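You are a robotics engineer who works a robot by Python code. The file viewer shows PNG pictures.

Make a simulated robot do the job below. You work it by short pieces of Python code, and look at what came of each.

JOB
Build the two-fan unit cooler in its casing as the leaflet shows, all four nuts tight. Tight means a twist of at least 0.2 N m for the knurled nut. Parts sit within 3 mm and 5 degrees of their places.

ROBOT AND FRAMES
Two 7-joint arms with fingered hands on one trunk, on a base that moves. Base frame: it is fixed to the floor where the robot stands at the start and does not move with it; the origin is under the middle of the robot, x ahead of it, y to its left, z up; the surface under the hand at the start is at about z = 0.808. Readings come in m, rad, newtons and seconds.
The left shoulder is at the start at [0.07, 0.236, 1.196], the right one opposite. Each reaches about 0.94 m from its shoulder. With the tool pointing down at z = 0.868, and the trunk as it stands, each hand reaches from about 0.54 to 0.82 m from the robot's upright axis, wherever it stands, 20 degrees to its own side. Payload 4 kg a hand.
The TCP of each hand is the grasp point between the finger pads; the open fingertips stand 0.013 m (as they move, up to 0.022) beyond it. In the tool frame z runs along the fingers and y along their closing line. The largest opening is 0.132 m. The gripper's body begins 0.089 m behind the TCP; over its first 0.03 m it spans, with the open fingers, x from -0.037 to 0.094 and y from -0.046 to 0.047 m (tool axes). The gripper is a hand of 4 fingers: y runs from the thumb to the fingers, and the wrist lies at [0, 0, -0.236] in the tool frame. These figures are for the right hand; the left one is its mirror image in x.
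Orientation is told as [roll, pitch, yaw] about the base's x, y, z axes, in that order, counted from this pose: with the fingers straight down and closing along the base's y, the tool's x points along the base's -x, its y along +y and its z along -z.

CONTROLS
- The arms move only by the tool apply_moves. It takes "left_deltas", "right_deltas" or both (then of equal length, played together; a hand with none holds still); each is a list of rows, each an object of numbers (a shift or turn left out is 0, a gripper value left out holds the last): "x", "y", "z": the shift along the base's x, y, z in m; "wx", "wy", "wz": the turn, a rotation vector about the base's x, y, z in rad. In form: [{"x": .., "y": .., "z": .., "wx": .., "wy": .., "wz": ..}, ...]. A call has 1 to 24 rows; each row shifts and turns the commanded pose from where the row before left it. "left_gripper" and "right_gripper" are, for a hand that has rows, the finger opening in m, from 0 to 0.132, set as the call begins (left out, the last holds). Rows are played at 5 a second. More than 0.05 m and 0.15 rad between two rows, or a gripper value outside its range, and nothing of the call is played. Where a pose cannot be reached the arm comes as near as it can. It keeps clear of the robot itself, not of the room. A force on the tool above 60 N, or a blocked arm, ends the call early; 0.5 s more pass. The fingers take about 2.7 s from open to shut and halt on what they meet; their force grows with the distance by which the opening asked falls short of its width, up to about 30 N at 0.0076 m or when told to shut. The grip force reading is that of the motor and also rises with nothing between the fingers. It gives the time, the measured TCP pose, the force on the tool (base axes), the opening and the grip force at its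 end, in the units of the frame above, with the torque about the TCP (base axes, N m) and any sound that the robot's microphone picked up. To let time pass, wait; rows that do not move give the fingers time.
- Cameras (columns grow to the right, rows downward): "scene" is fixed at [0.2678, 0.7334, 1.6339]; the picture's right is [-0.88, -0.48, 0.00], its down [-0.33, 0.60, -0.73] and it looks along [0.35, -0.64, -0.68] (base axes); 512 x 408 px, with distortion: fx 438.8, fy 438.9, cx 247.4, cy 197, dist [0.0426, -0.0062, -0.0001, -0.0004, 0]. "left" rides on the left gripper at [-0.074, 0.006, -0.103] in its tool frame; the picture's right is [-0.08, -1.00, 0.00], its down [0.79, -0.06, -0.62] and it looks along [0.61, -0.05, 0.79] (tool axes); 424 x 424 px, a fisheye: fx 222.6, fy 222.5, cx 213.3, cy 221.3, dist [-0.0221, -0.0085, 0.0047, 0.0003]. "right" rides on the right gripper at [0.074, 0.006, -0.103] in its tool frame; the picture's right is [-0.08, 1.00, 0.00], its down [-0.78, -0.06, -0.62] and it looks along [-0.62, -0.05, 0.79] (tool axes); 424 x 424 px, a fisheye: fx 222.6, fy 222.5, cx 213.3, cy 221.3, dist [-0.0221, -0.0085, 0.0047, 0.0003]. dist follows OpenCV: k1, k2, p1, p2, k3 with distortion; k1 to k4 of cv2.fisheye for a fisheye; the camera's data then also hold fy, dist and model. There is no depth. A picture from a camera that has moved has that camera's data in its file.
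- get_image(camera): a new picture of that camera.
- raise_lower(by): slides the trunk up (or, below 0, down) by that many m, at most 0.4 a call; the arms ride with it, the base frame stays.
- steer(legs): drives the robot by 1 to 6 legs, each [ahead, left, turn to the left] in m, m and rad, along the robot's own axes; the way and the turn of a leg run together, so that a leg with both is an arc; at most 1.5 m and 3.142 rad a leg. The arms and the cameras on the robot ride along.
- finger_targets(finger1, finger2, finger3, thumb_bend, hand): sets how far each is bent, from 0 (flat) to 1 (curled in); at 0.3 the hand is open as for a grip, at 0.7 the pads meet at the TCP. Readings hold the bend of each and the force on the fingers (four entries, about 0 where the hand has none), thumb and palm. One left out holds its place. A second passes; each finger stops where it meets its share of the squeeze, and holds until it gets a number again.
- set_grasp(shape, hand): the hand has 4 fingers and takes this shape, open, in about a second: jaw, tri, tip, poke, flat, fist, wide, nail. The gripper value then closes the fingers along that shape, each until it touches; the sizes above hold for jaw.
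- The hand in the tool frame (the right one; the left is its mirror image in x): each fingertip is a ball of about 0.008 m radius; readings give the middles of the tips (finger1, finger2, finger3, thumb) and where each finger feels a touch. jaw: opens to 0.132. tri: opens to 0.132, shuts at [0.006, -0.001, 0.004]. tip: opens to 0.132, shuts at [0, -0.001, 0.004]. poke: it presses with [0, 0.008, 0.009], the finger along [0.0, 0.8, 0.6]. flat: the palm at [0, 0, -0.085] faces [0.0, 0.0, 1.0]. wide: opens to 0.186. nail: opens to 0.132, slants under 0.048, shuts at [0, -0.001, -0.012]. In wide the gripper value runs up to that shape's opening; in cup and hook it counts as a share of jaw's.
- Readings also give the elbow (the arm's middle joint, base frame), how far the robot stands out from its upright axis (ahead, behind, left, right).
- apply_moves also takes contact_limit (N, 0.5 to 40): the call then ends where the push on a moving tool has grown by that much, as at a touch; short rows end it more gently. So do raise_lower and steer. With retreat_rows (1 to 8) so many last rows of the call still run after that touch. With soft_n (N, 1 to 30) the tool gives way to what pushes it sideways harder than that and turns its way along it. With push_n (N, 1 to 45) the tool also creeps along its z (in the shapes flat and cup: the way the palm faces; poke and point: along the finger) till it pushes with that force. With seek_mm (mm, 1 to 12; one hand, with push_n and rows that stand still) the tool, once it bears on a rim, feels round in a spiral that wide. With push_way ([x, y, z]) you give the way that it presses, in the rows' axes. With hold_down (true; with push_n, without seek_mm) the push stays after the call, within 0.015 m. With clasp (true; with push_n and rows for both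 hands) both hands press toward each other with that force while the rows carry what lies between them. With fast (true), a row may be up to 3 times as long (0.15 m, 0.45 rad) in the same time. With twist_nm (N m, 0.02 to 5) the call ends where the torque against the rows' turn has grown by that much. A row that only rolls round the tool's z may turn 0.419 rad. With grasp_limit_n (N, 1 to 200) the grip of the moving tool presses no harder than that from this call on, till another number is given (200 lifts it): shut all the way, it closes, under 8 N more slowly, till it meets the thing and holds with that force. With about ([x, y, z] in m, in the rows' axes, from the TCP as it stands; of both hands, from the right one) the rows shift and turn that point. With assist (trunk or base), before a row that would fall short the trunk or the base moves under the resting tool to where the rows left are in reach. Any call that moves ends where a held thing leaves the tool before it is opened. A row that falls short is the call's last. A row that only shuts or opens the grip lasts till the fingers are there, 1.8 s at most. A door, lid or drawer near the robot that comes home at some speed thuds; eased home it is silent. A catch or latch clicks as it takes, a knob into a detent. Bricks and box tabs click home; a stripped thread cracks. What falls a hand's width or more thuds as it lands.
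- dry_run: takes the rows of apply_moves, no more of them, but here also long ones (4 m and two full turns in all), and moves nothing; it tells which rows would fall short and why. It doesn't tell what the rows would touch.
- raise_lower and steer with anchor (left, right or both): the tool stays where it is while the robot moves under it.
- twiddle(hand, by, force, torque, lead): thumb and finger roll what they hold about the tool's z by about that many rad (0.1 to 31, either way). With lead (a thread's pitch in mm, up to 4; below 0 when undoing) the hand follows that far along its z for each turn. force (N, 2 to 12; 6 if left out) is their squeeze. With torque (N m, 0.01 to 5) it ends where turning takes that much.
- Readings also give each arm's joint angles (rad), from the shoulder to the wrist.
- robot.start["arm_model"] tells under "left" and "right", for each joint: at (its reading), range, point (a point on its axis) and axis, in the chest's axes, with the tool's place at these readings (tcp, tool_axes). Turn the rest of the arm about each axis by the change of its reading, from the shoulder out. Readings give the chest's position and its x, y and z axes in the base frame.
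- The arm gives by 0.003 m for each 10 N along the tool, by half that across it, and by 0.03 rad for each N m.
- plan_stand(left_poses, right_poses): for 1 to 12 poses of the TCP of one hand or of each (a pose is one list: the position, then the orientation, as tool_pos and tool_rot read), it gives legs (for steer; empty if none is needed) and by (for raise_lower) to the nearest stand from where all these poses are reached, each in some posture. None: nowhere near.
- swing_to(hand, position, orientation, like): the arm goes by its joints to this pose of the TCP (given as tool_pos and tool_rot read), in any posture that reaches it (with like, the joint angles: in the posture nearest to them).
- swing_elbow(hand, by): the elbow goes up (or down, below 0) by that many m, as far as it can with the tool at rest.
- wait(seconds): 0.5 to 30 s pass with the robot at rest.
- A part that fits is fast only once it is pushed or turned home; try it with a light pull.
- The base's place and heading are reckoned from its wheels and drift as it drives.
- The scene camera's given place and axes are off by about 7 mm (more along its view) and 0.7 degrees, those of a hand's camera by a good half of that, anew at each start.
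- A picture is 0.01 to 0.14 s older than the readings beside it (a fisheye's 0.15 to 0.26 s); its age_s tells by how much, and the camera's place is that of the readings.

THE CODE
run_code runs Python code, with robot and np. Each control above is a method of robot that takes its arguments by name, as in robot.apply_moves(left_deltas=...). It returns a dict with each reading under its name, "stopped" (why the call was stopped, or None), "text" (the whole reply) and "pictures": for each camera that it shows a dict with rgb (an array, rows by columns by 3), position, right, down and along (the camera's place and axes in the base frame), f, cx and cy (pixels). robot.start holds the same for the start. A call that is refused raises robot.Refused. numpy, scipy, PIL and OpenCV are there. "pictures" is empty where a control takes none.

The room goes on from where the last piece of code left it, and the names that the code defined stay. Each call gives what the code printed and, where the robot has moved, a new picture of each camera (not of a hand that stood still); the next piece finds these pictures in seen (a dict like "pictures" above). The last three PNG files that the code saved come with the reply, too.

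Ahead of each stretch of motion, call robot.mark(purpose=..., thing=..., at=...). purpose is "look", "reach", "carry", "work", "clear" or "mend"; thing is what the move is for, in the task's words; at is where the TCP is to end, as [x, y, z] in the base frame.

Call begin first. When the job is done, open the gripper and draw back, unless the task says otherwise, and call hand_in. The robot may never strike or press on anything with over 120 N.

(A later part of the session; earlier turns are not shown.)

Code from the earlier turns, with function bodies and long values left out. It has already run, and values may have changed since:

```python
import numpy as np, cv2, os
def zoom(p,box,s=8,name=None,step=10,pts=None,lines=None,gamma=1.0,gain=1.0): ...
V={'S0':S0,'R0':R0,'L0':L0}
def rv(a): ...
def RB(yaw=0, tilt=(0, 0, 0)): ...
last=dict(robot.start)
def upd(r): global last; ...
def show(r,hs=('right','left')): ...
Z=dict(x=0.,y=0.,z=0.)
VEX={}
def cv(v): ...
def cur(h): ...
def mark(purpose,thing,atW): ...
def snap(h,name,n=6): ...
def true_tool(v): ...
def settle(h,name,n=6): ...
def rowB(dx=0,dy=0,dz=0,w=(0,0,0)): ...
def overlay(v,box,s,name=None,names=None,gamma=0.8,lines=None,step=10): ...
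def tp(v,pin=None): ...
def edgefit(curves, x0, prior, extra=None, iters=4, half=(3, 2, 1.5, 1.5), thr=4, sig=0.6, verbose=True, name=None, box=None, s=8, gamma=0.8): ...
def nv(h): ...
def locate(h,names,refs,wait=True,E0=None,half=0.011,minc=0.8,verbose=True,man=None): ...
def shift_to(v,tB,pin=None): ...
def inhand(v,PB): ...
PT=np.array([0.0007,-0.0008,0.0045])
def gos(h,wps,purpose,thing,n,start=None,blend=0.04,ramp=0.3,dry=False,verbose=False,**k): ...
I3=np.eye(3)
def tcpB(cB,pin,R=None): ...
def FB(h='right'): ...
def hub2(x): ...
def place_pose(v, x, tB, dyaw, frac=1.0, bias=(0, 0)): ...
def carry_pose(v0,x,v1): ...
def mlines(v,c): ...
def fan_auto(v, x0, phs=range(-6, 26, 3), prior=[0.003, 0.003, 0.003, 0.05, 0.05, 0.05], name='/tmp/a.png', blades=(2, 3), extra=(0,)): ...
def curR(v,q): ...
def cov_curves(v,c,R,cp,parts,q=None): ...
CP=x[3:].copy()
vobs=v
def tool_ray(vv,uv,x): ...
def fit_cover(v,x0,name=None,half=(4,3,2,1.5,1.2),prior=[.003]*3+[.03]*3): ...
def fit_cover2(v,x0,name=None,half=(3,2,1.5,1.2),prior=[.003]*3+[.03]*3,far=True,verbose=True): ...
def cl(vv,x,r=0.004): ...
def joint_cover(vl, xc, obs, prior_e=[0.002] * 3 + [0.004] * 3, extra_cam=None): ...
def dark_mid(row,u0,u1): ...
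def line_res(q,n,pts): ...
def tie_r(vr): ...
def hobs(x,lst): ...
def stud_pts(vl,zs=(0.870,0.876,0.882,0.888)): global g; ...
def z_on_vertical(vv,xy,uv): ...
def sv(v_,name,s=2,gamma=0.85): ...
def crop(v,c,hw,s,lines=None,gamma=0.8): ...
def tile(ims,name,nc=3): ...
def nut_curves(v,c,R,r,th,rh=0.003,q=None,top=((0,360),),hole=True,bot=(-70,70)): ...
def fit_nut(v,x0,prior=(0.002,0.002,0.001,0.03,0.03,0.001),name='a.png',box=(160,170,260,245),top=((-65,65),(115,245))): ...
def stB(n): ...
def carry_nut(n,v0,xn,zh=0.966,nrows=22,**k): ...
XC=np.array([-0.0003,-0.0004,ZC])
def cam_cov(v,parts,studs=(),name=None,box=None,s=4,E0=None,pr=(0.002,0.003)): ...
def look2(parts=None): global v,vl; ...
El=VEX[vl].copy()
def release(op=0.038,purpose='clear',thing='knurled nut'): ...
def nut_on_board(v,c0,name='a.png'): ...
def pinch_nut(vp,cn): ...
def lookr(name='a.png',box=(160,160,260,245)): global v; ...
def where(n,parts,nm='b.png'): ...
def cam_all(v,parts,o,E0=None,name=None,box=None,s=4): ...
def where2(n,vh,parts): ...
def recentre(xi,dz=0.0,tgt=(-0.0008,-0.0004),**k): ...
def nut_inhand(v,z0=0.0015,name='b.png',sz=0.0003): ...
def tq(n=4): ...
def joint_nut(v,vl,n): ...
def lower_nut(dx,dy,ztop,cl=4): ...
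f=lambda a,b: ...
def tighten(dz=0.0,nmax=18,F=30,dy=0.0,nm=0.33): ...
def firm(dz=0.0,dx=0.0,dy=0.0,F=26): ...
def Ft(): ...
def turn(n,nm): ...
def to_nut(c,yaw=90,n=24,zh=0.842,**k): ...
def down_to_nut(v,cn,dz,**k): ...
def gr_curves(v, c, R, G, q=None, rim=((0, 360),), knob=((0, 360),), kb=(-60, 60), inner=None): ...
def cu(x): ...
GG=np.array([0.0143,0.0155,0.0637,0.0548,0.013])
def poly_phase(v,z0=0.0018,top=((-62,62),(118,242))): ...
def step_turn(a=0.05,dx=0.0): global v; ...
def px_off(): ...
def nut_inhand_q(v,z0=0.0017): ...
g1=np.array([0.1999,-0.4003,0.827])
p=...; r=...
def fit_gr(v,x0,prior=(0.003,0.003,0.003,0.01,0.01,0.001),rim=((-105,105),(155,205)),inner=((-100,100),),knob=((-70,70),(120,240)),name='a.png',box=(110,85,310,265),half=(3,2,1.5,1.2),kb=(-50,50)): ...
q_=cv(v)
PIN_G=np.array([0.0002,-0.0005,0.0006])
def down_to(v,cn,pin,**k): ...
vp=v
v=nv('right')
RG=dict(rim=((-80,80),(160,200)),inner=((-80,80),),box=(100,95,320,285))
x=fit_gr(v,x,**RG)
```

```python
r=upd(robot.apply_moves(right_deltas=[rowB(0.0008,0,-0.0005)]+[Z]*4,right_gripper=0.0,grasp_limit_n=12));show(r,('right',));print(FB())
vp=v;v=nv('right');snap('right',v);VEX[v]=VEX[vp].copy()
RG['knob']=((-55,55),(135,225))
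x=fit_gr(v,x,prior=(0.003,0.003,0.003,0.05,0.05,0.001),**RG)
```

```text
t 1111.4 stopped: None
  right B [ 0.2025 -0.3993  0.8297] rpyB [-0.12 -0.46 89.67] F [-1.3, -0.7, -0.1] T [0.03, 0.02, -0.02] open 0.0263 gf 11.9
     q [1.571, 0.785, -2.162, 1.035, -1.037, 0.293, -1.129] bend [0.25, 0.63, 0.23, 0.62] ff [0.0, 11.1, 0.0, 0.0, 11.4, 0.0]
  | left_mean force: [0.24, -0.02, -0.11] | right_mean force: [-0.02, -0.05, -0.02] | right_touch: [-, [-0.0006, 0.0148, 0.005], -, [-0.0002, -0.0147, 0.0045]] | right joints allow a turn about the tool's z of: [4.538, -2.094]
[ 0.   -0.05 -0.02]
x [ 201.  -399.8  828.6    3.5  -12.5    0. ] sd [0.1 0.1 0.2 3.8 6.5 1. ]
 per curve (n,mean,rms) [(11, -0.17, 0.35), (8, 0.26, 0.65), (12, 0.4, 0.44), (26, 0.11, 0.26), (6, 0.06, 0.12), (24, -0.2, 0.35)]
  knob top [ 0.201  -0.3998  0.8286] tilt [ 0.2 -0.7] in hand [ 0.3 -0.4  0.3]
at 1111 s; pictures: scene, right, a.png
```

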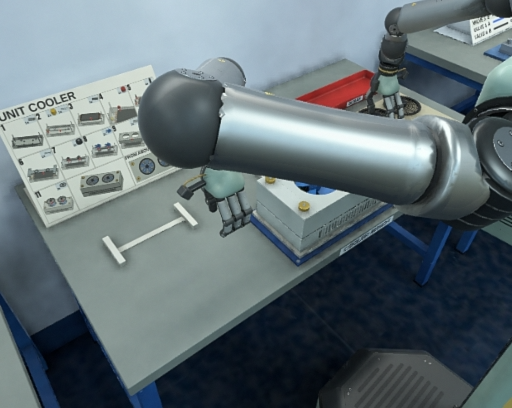

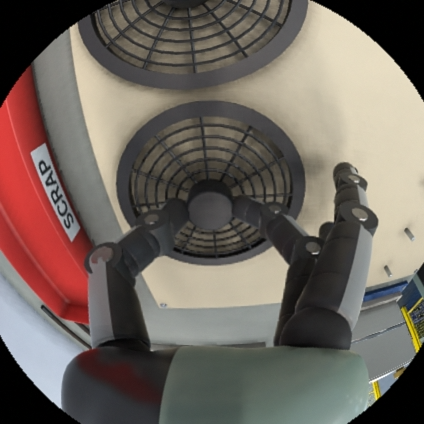

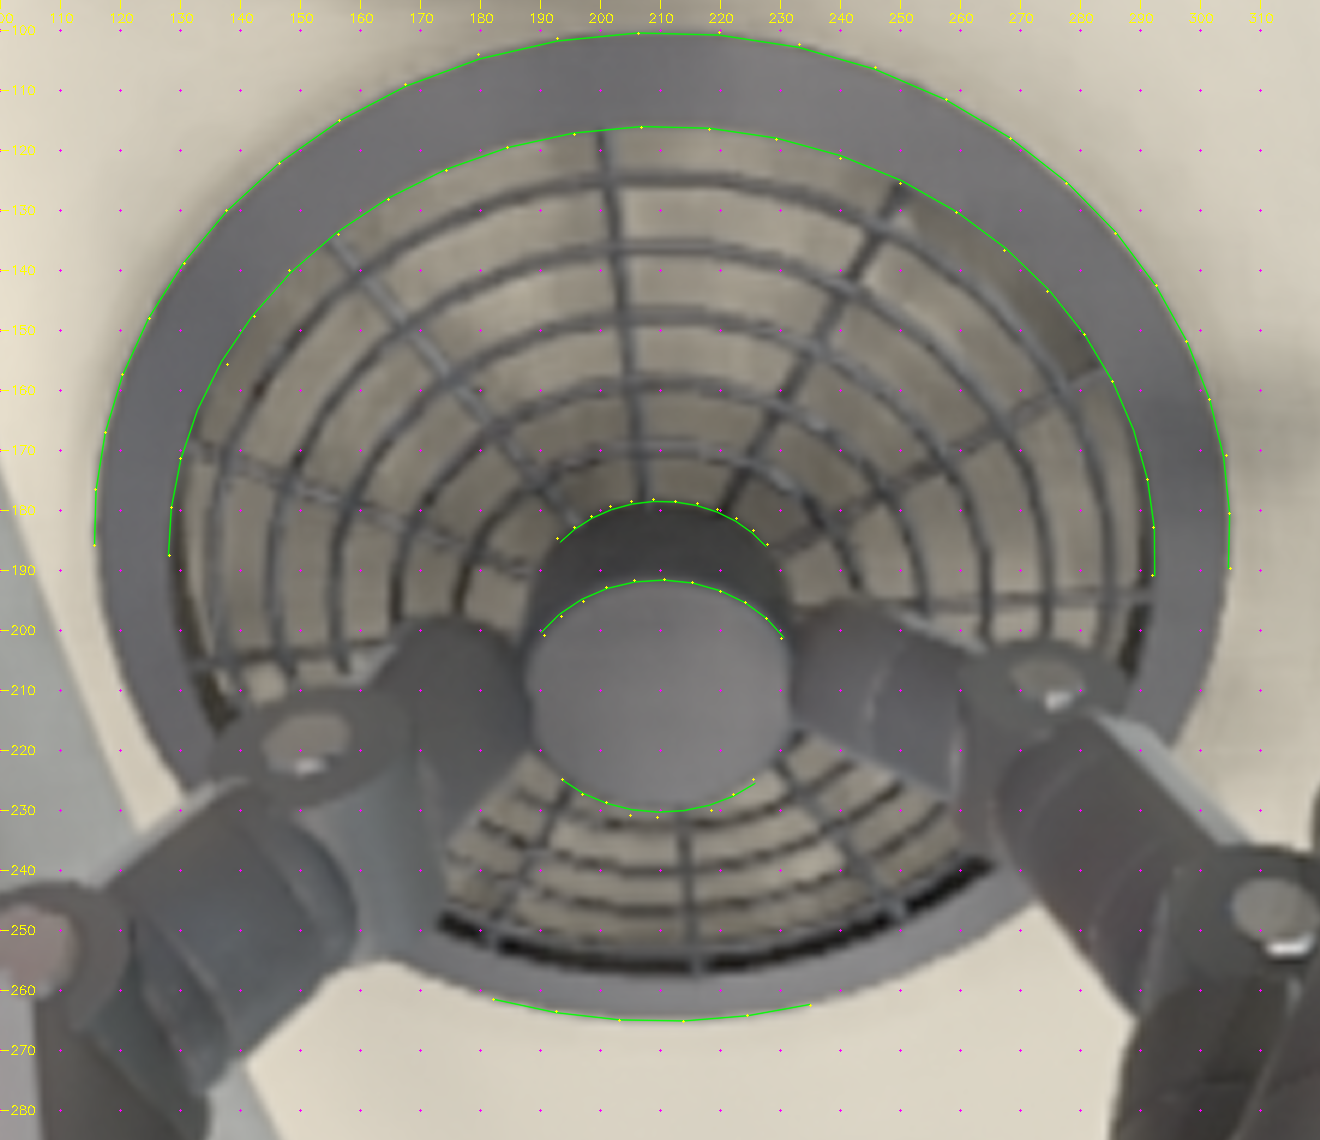

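```python
import inspect
s_=nv('scene'); snap('scene',s_); sv(s_,'a.png')
sv(v,'b.png')
print(v); tp(v,PIN_G); show(last,('right','left'))
```

```text
R179
R179 pinch B [ 0.2011 -0.3997  0.8284] rpy [-0.2  -0.32 89.59]
t 1111.4 stopped: None
  right B [ 0.2025 -0.3993  0.8297] rpyB [-0.12 -0.46 89.67] F [-1.3, -0.7, -0.1] T [0.03, 0.02, -0.02] open 0.0263 gf 11.9
     q [1.571, 0.785, -2.162, 1.035, -1.037, 0.293, -1.129] bend [0.25, 0.63, 0.23, 0.62] ff [0.0, 11.1, 0.0, 0.0, 11.4, 0.0]
  left B [0.0032 0.3593 0.968 ] rpyB [-0.28  0.09 90.22] F [0.0, -0.6, -0.7] T [0.03, 0.02, 0.0] open 0.0535 gf 0.0
     q [2.061, 0.909, -2.257, 1.988, -1.187, 0.15, -0.665] bend [0.53, 0.54, 0.53, 0.54] ff [0.1, 0.0, 0.0, 0.0, 0.0, 0.1]
  | left_mean force: [0.24, -0.02, -0.11] | right_mean force: [-0.02, -0.05, -0.02] | right_touch: [-, [-0.0006, 0.0148, 0.005], -, [-0.0002, -0.0147, 0.0045]] | right joints allow a turn about the tool's z of: [4.538, -2.094]
at 1111 s; pictures: a.png, b.png
```

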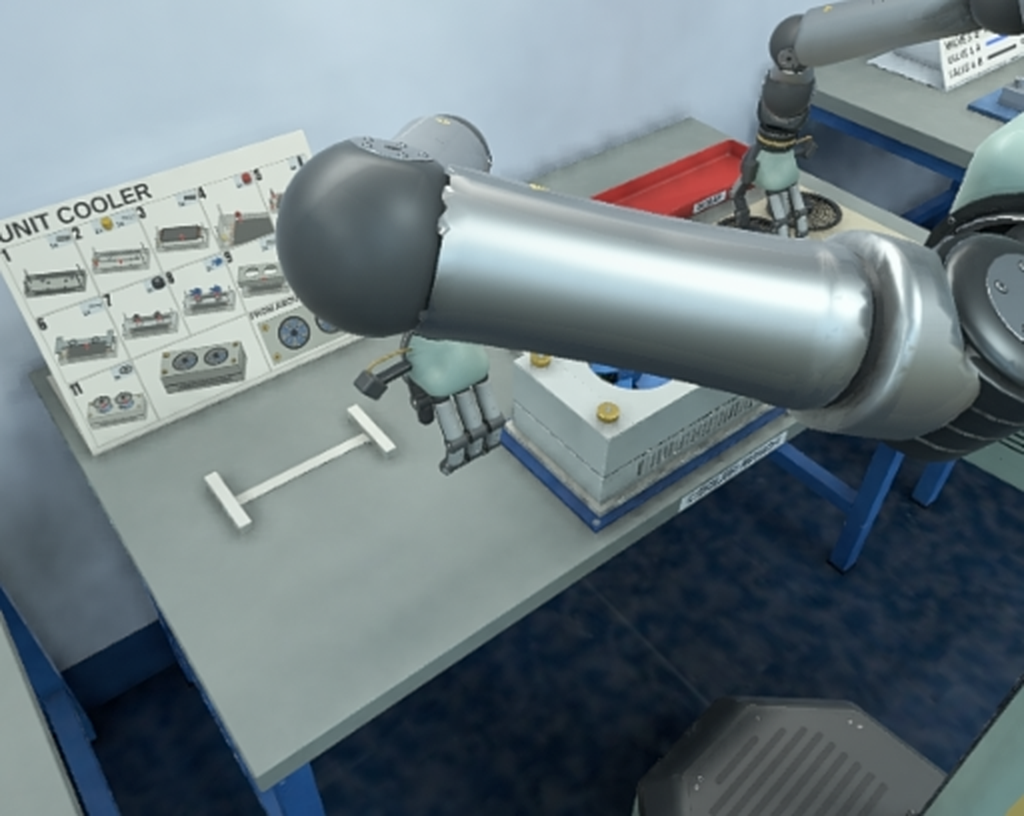

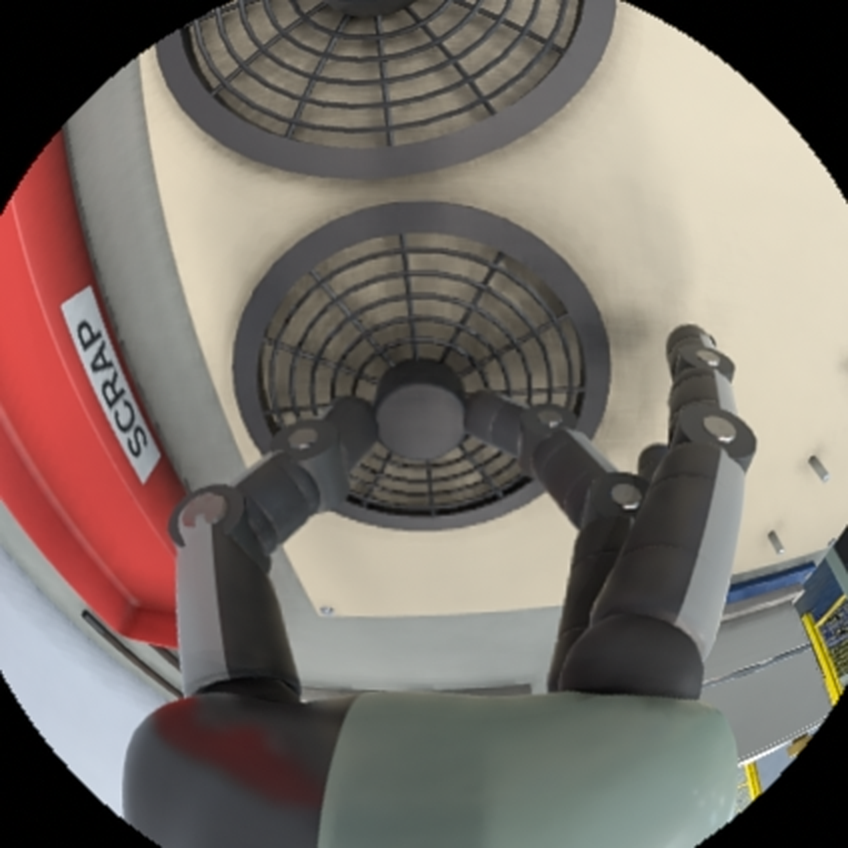

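```python
print(last['right_fingertips'])
pin=inhand(v,x[:3]);print(pin)
wps=[tcpB((0.201,-0.3995,0.93),pin),tcpB((0.16,-0.345,0.995),pin),tcpB((0.0,0.05,0.995),pin),tcpB((0.0,0.0795,0.968),pin)]
rows=gos('right',wps,None,None,24,dry=True,verbose=True)
```

```text
[[0.023, 0.0796, 0.0033], [-0.0001, 0.0197, 0.0055], [-0.0236, 0.0809, 0.0023], [-0.0001, -0.0215, 0.0028]]
[ 0.0003 -0.0004  0.0003]
(24, np.float64(0.0352), np.float64(0.003))
[[ 0.202 -0.399  0.834]
 [ 0.202 -0.399  0.845]
 [ 0.202 -0.399  0.863]
 [ 0.201 -0.399  0.887]
 [ 0.199 -0.396  0.915]
 [ 0.191 -0.386  0.943]
 [ 0.177 -0.368  0.968]
 [ 0.162 -0.345  0.986]
 [ 0.148 -0.316  0.995]
 [ 0.135 -0.284  0.995]
 [ 0.122 -0.252  0.995]
 [ 0.109 -0.219  0.995]
 [ 0.095 -0.186  0.995]
 [ 0.082 -0.154  0.995]
 [ 0.069 -0.121  0.995]
 [ 0.056 -0.089  0.995]
 [ 0.043 -0.056  0.995]
 [ 0.03  -0.024  0.995]
 [ 0.017  0.007  0.995]
 [ 0.008  0.033  0.993]
 [ 0.002  0.054  0.987]
 [-0.     0.069  0.979]
 [-0.     0.077  0.971]
 [-0.     0.08   0.968]]
every row is in reach
right fingertips at the last pose, as now bent (base frame): [[0.434, -0.06, 0.965], [0.497, -0.063, 0.963], [0.45, -0.017, 0.966], [0.535, -0.08, 0.965]]
at 1111 s; pictures: scene
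```

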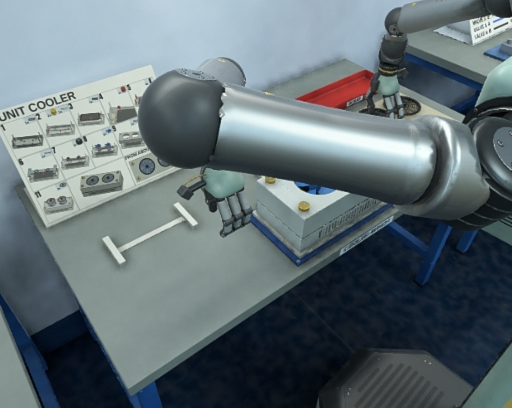

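```python
vg0=v;xg0=x.copy()
r=gos('right',wps,'carry','first grille',24)
v=nv('right');settle('right',v);VEX[v]=VEX['R134'].copy();print(v,FB());tp(v,pin)
vl=nv('left');snap('left',vl);VEX[vl]=El.copy()
sv(v,'a.png');sv(vl,'b.png')
```

```text
(24, np.float64(0.0352), np.float64(0.003))
t 1117.0 stopped: None
  right B [-0.0011  0.0807  0.9686] rpyB [ 0.13  0.23 90.19] F [-0.1, -0.2, -0.7] T [0.0, 0.01, -0.03] open 0.0243 gf 5.8
     q [1.878, 0.094, -1.934, 1.805, -1.178, 0.22, 0.229] bend [0.25, 0.63, 0.25, 0.62] ff [0.0, 4.3, 0.1, 0.0, 4.4, 0.1]
  | right_touch: [-, [-0.0013, 0.0141, 0.0052], -, [-0.0003, -0.0138, 0.004]] | right joints allow a turn about the tool's z of: [2.793, -3.491]
R180 [ 0.21 -0.22  0.14]
R180 pinch B [-0.0019  0.0786  0.9703] rpy [-0.04 -0.02 89.98]
at 1118 s; pictures: scene, right, a.png, b.png
```

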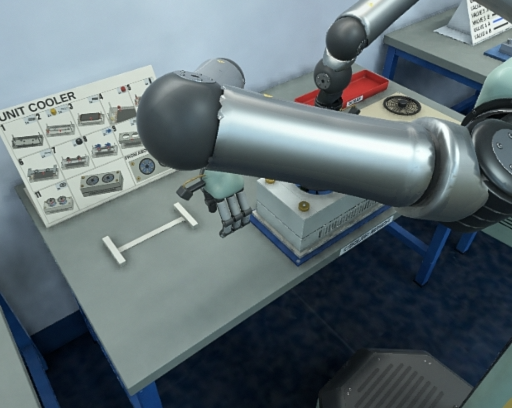

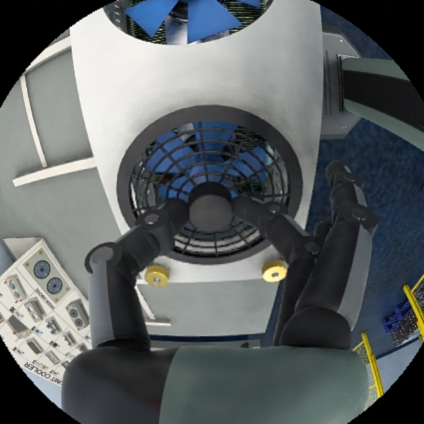

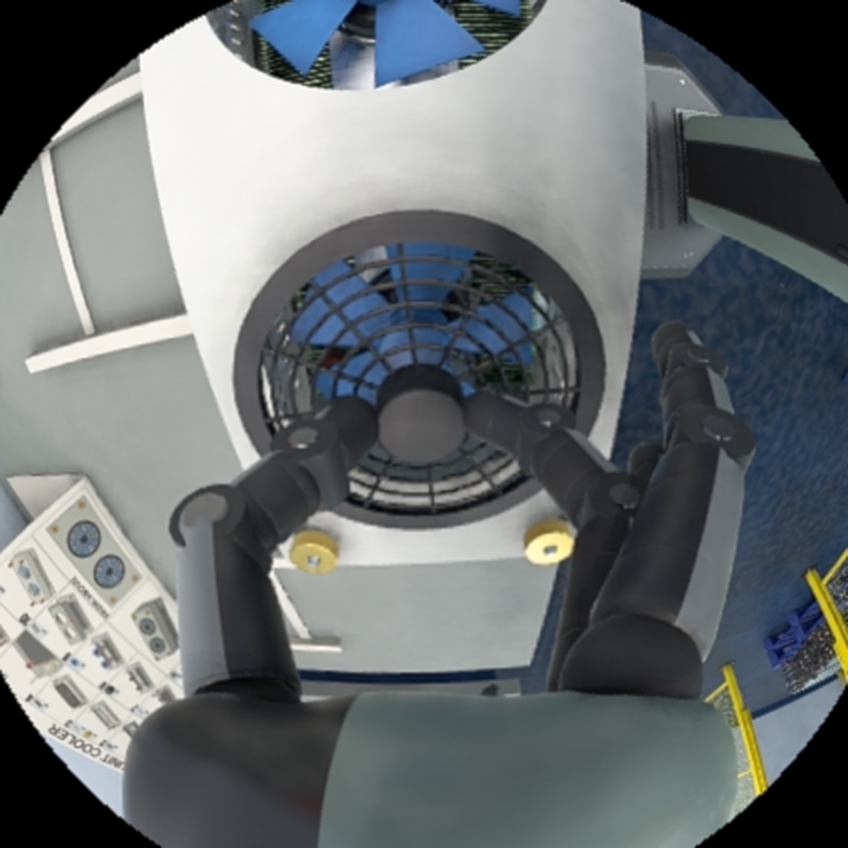

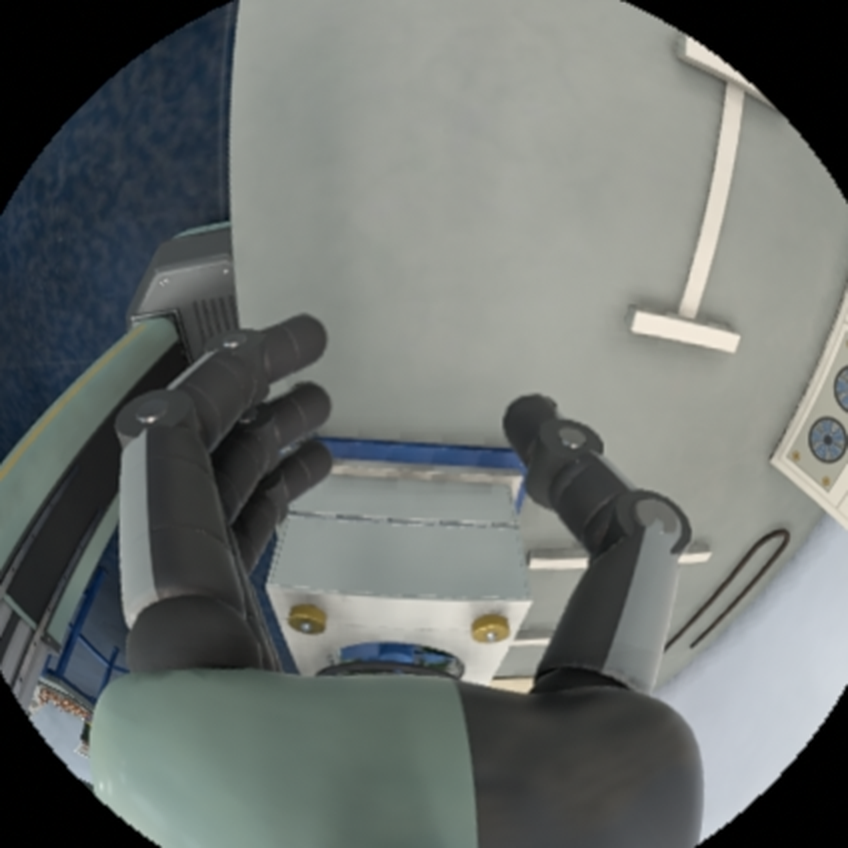

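```python
parts=[('side',1,-0.04,0.10),('side',-1,-0.06,0.09),('end',1,-0.04,0.04),('hole',-1,20,160,30)]
cam_cov(v,parts,name='a.png',box=(50,0,350,310),s=4);print(VEX[v]);tp(v,pin)
x0=carry_pose(vg0,xg0,v);print(x0)
x=fit_gr(v,x0,name='b.png',**RG)
```

```text
x [-3.7 -0.1  0.5  2.2 -1.4 -3.9] sd [0.6 0.3 0.2 1.7 3.  1.5]
 per curve (n,mean,rms) [(12, 0.05, 0.12), (12, 0.02, 0.31), (12, 0.02, 0.2), (30, -0.01, 0.2)]
[-0.0037 -0.0001  0.0005  0.0022 -0.0014 -0.0039]
R180 pinch B [-0.0036  0.0789  0.9691] rpy [ 0.1   0.08 89.96]
[-0.0036  0.0789  0.9691 -0.0035 -0.0072  0.0065]
x [ -3.5  81.8 967.6 -25.  -33.7   6.5] sd [0.2 0.1 0.2 4.  6.8 1. ]
 per curve (n,mean,rms) [(11, -0.09, 0.37), (8, 0.18, 0.84), (12, 0.16, 0.36), (26, 0.1, 0.28), (6, -0.09, 0.24), (19, -0.2, 0.36)]
  knob top [-0.0035  0.0818  0.9676] tilt [-1.4 -1.9] in hand [-2.6 -0.5  1.8]
at 1118 s; pictures: a.png, b.png
```

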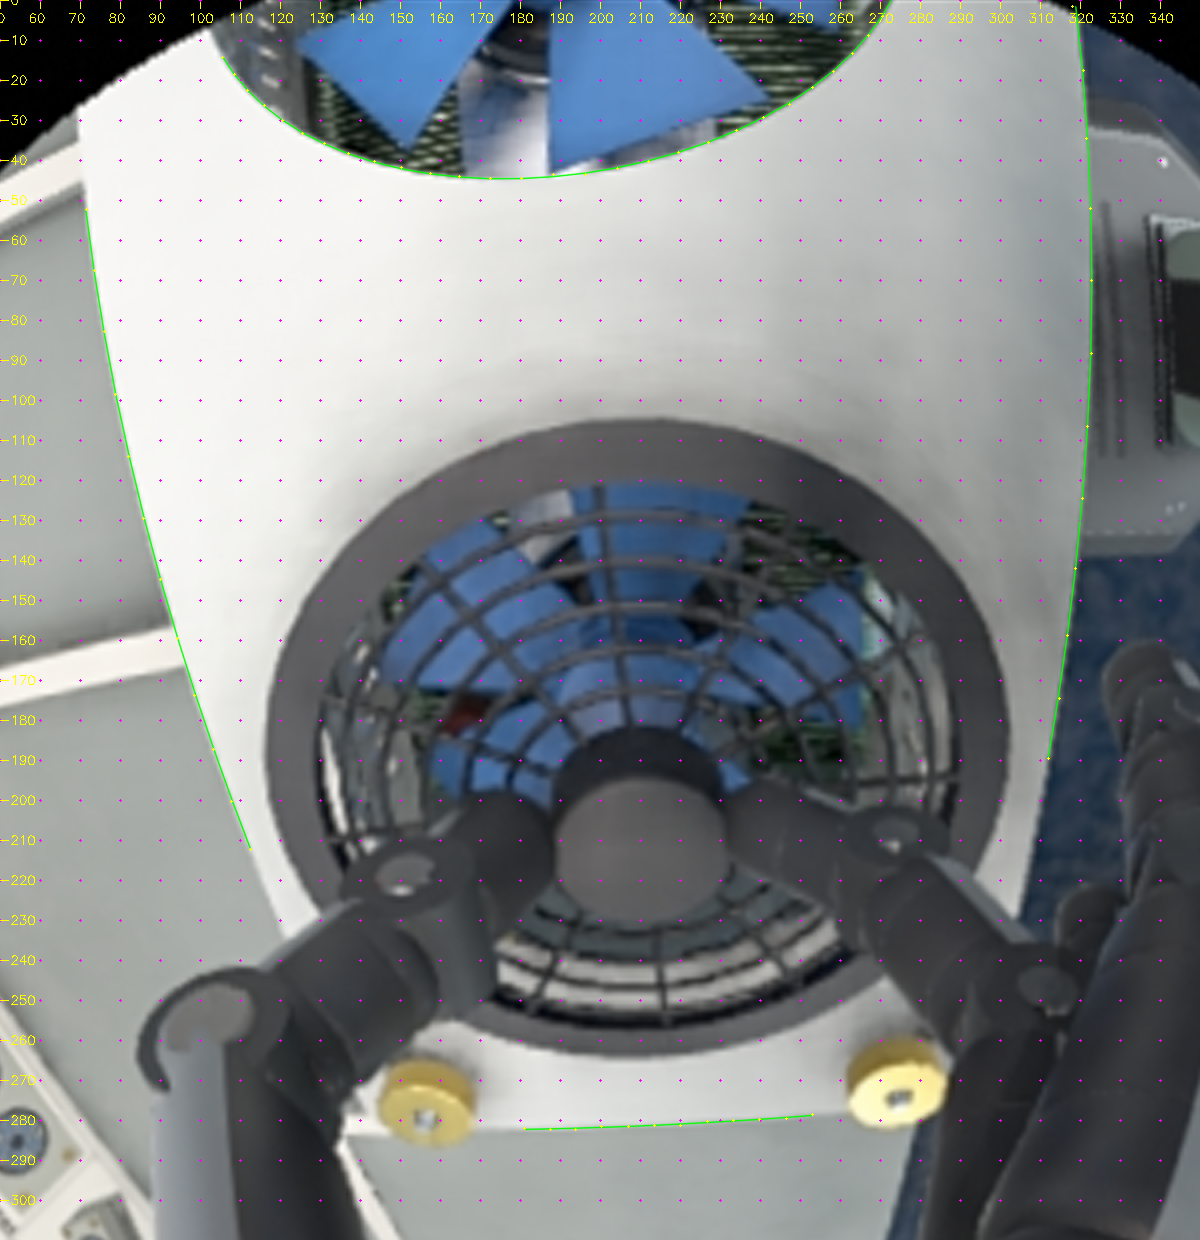

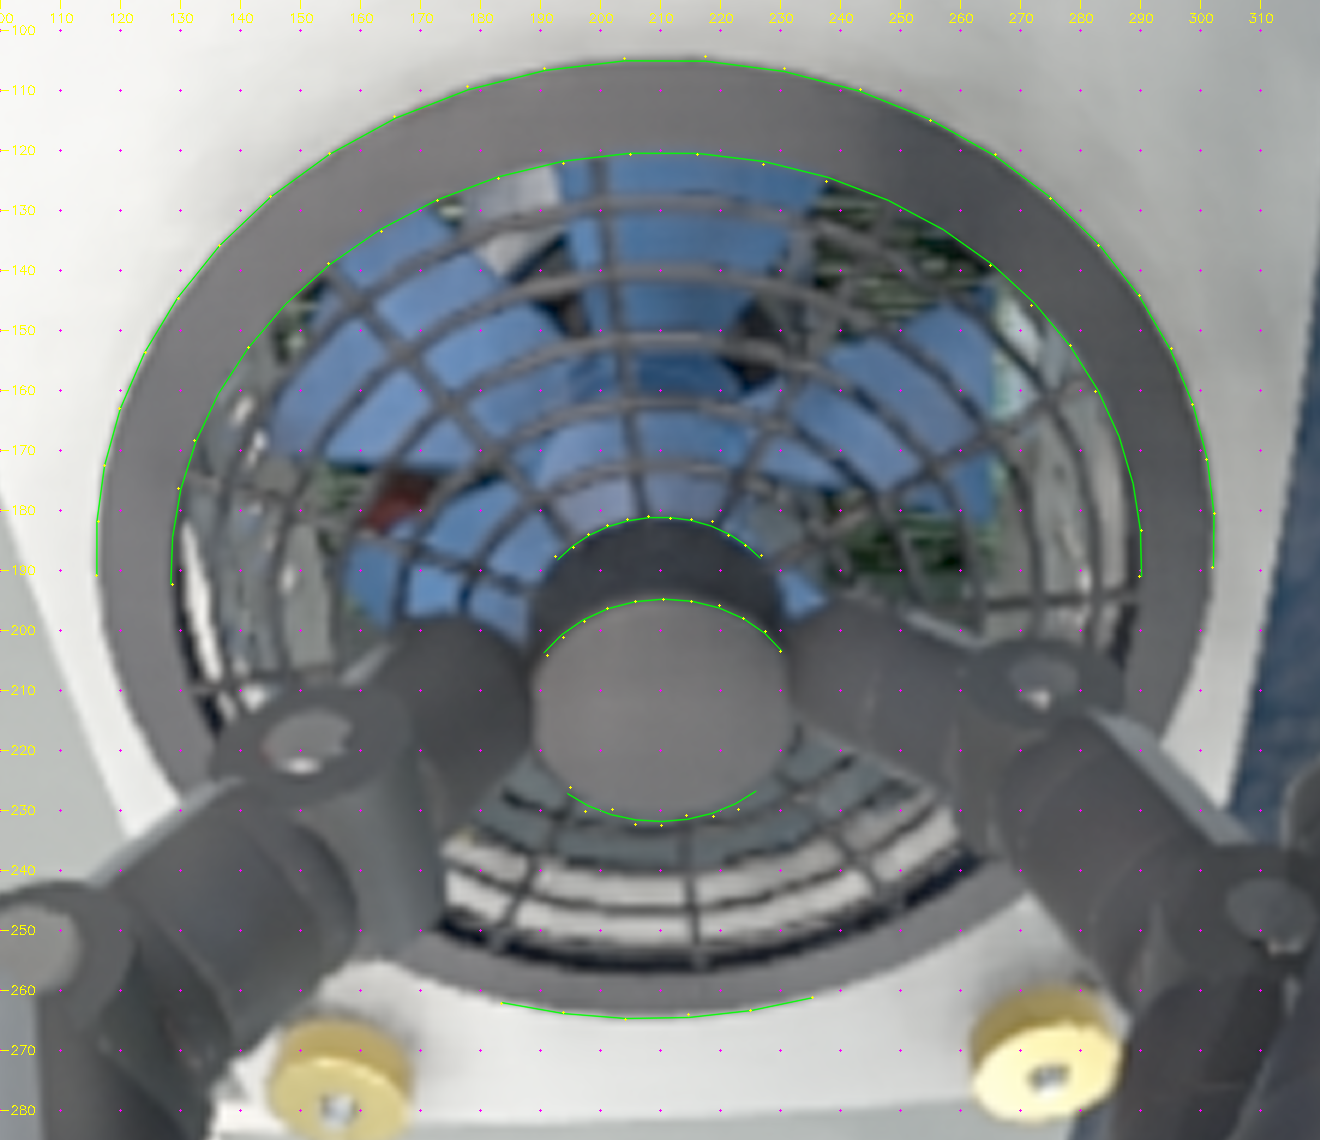

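```python
def go_true(v,pose,purpose,thing,n,**k):
    pt,Rt=true_tool(v);pc,Rc=cur('right')
    tgt=(pc+(pose[0]-pt),(pose[1]@Rt.T)@Rc)
    return gos('right',[tgt],purpose,thing,n,**k)
HL=np.array([XC[0],XC[1]+CP[2],0]);HR=np.array([XC[0],XC[1]-CP[2],0])
pose=place_pose(v,x,HL+[0,0,0.9545],0,frac=0.7)
vp,xp=v,x.copy()
r=go_true(v,pose,'carry','first grille',5,contact_limit=3)
v=nv('right');settle('right',v);VEX[v]=VEX[vp].copy();print(v,FB(),last['right_finger forces'],last['right_opening'])
parts=[('side',1,-0.03,0.10),('side',-1,-0.05,0.09),('end',1,-0.04,0.04),('hole',-1,35,145,30)]
cam_cov(v,parts,name='a.png',box=(50,0,350,310),s=4);print(VEX[v]);tp(v,pin)
x=fit_gr(v,carry_pose(vp,xp,v),name='b.png',**RG)
vl=nv('left');snap('left',vl);VEX[vl]=El.copy();zoom(V[vl],(120,280,290,350),8,'c.png')
```

```text
(5, np.float64(0.0034), np.float64(0.007))
t 1118.9 stopped: None
  right B [0.0021 0.0766 0.9552] rpyB [ 1.61 -0.64 90.21] F [0.6, -0.7, -0.2] T [0.02, 0.02, -0.01] open 0.0243 gf 4.8
     q [1.848, 0.11, -1.95, 1.785, -1.157, 0.218, 0.194] bend [0.25, 0.63, 0.25, 0.62] ff [0.0, 4.3, 0.1, 0.0, 4.3, 0.1]
  | right_touch: [-, [-0.0014, 0.0143, 0.0054], -, [-0.0005, -0.0139, 0.0042]] | right joints allow a turn about the tool's z of: [2.793, -3.491]
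R181 [-0.07 -0.1  -0.08] [0.1, 4.3, 0.1, 0.0, 4.3, 0.0] 0.0243
x [-3.   1.3  1.3  0.8 -1.4 -3.8] sd [0.4 0.3 0.2 1.7 2.3 1.5]
 per curve (n,mean,rms) [(12, 0.03, 0.17), (12, -0.03, 0.16), (12, 0.03, 0.15), (29, -0.01, 0.13)]
[-0.003   0.0013  0.0013  0.0008 -0.0014 -0.0038]
R181 pinch B [-0.      0.0767  0.9562] rpy [ 1.52 -0.71 90.  ]
x [ -0.1  79.6 954.8 -15.6 -11.9   7.4] sd [0.1 0.1 0.2 3.6 5.6 1. ]
 per curve (n,mean,rms) [(11, -0.06, 0.31), (8, 0.28, 0.83), (12, 0.25, 0.41), (26, 0.1, 0.28), (6, -0.02, 0.18), (19, -0.22, 0.38)]
  knob top [-0.0001  0.0796  0.9548] tilt [-0.9 -0.7] in hand [-2.6 -0.3  1.8]
at 1119 s; pictures: scene, right, a.png, b.png, c.png
```

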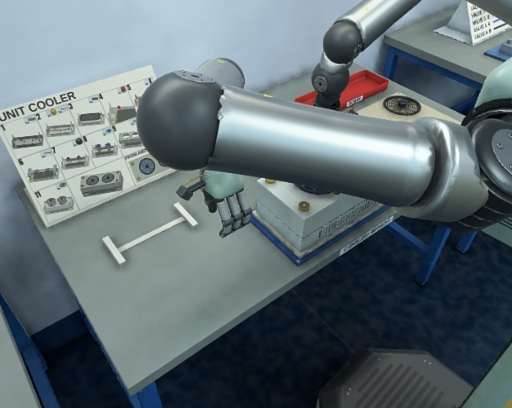

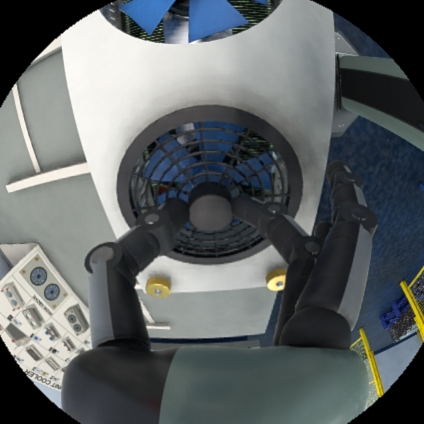

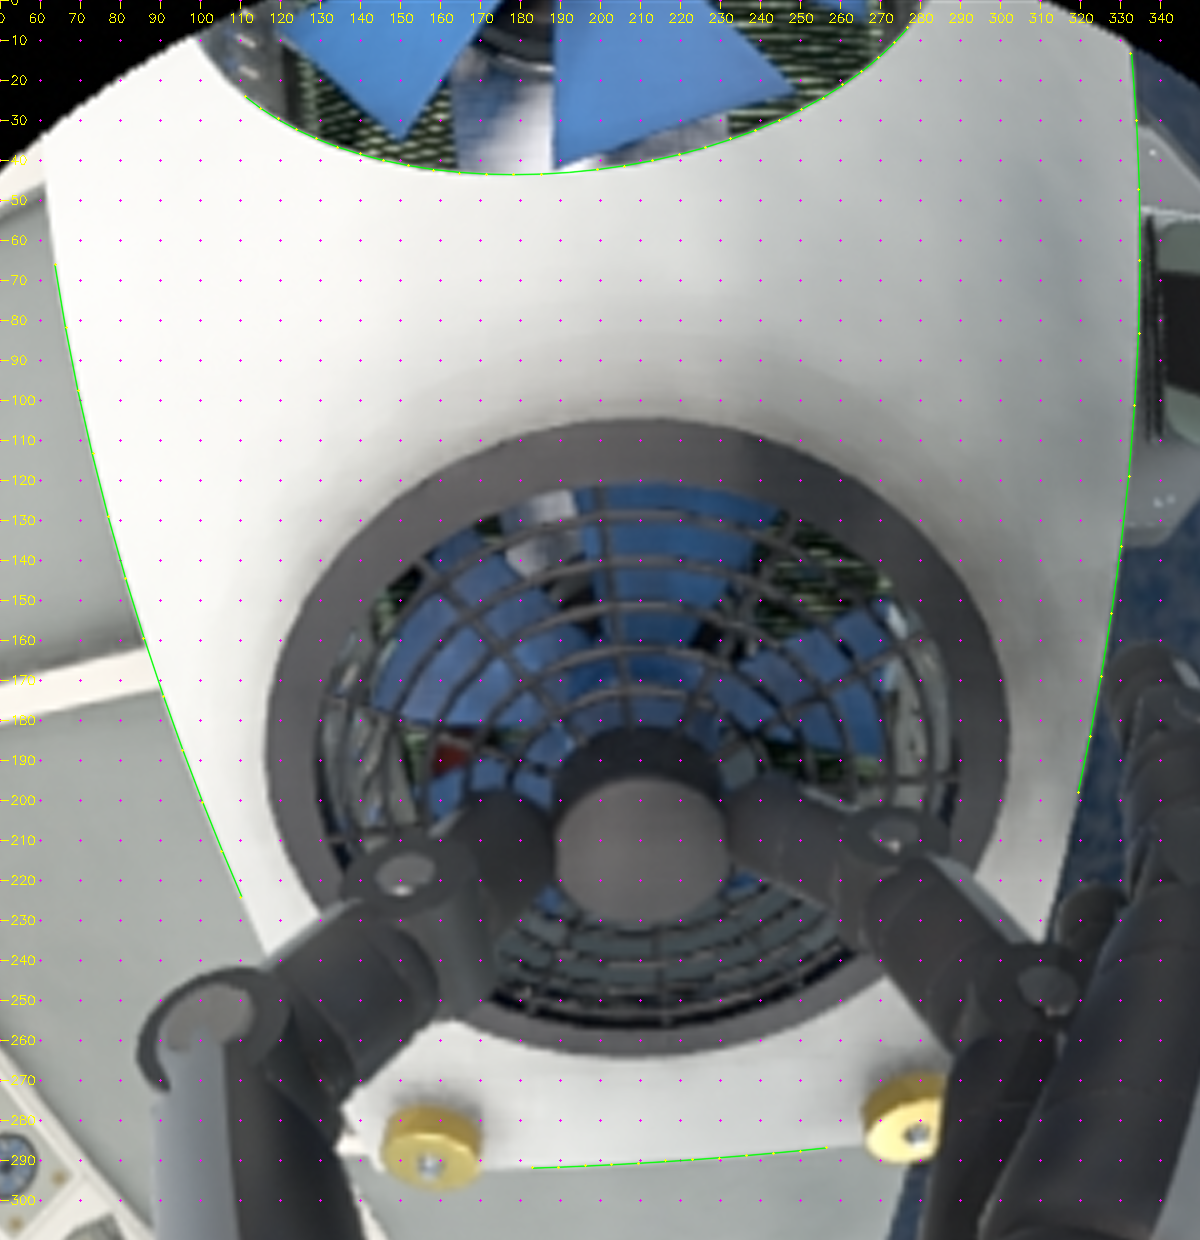

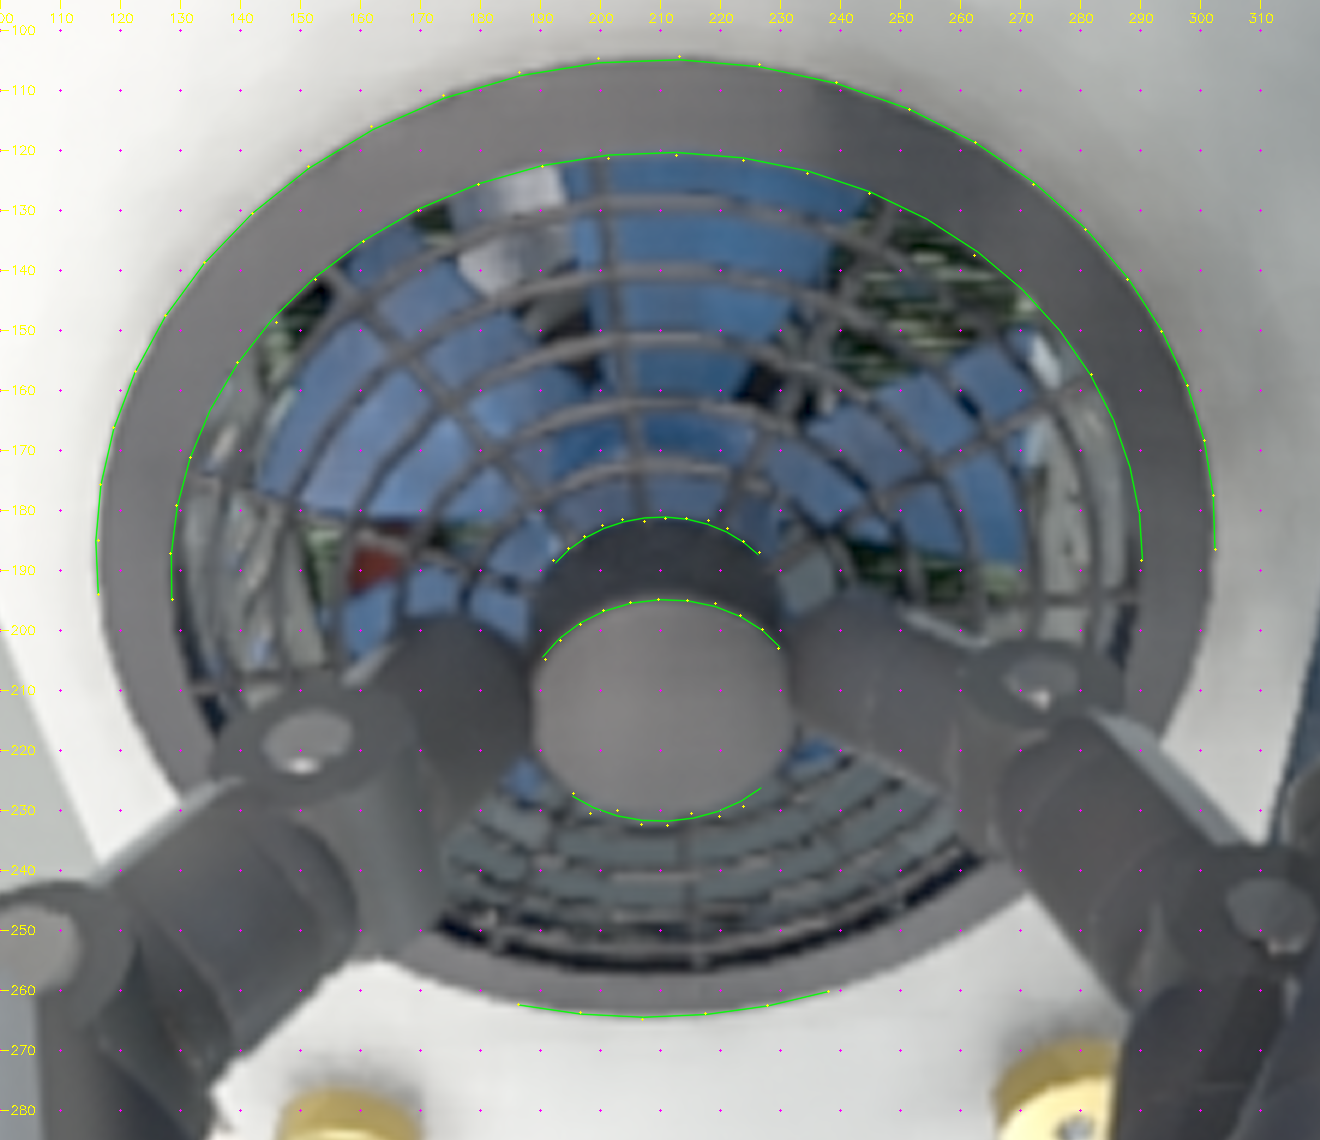

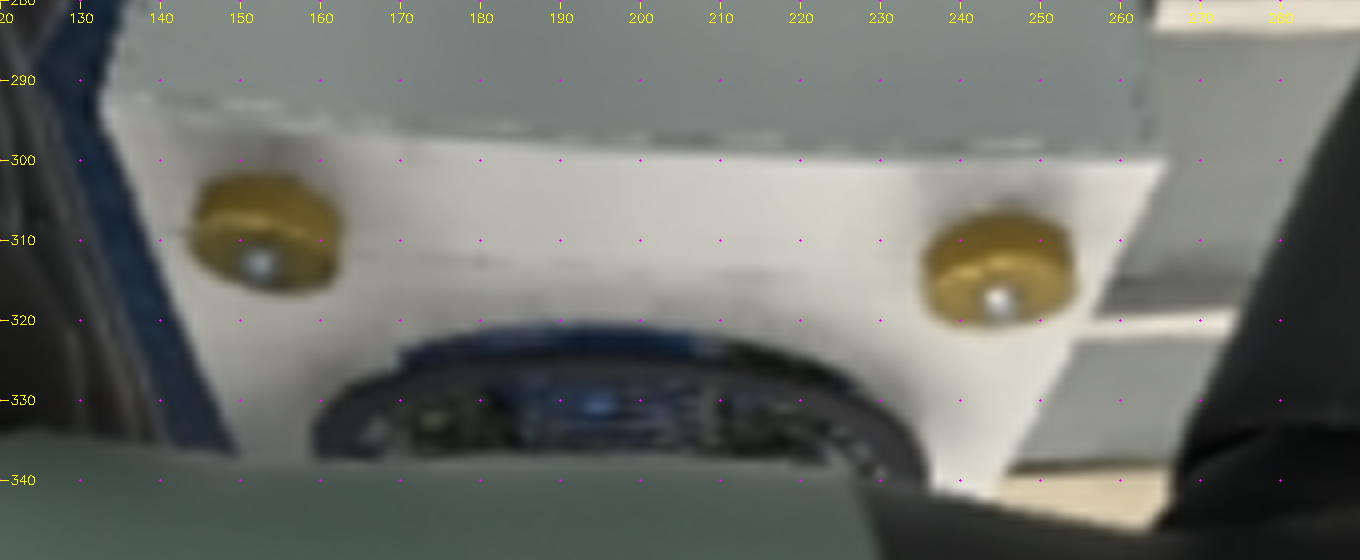

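```python
def lookg(parts,box=(50,0,370,320)):
    global v,x,vl
    vp,xp=v,x.copy()
    v=nv('right');settle('right',v);VEX[v]=VEX[vp].copy();print(v,FB(),last['right_torque'],last['right_finger forces'],last['right_opening'])
    cam_cov(v,parts,name='a.png',box=box,s=4);tp(v,pin)
    x=fit_gr(v,carry_pose(vp,xp,v),name='b.png',**RG)
def lookl():
    global vl
    vl=nv('left');snap('left',vl);VEX[vl]=El.copy();zoom(V[vl],(120,280,290,350),8,'c.png')
mark('carry','first grille',tcpB(HL+[0,0,0.943],pin)[0])
r=upd(robot.apply_moves(right_deltas=[rowB(dz=-0.003)]+[rowB(dz=-0.002)]*6,contact_limit=3));show(r,('right',))
partsL=[('side',1,-0.01,0.10),('side',-1,-0.03,0.06),('end',1,-0.04,0.04),('hole',-1,45,135,30)]
lookg(partsL);lookl()
```

```text
t 1121.0 stopped: stopped in row 6 (right hand): the force on the tool changed by as much as was asked; the commanded pose now lies on the row's line, as far along as the tool got
  right B [0.0008 0.0782 0.9467] rpyB [ 1.61 -0.71 90.33] F [-1.2, 0.9, -1.8] T [0.0, 0.04, -0.02] open 0.0251 gf 7.1
     q [1.833, 0.106, -1.96, 1.777, -1.15, 0.204, 0.188] bend [0.26, 0.63, 0.26, 0.62] ff [0.0, 6.3, 0.0, 0.0, 5.4, 0.0]
  | right_touch: [-, [-0.0013, 0.014, 0.0049], -, [-0.0003, -0.0144, 0.0034]] | right joints allow a turn about the tool's z of: [2.793, -3.491] | heard: snap | stopped in row 6 (right hand): the force on the tool changed by as much as was asked; the commanded pose now lies on the row's line, as far along as the tool got
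R182 [-0.76 -0.31 -1.06] [0.03, 0.02, 0.04] [0.1, 5.0, 0.0, 0.0, 3.9, 0.0] 0.0243
x [-2.8 -0.3  0.9 -0.9 -1.7 -4.5] sd [0.4 0.3 0.2 1.8 2.3 1.7]
 per curve (n,mean,rms) [(12, 0.01, 0.15), (11, -0.05, 0.17), (12, 0.02, 0.15), (28, -0.0, 0.22)]
R182 pinch B [-0.0005  0.0764  0.9475] rpy [ 1.46 -0.71 90.06]
x [ -0.6  79.3 946.    0.9  -9.8   8.5] sd [0.1 0.1 0.2 4.1 5.8 1. ]
 per curve (n,mean,rms) [(11, -0.25, 0.38), (9, -0.31, 0.64), (11, 0.25, 0.4), (26, 0.11, 0.24), (6, 0.31, 0.38), (23, -0.17, 0.36)]
  knob top [-0.0006  0.0793  0.946 ] tilt [ 0.1 -0.6] in hand [-2.6 -0.2  1.9]
at 1122 s; pictures: scene, right, a.png, b.png, c.png
```

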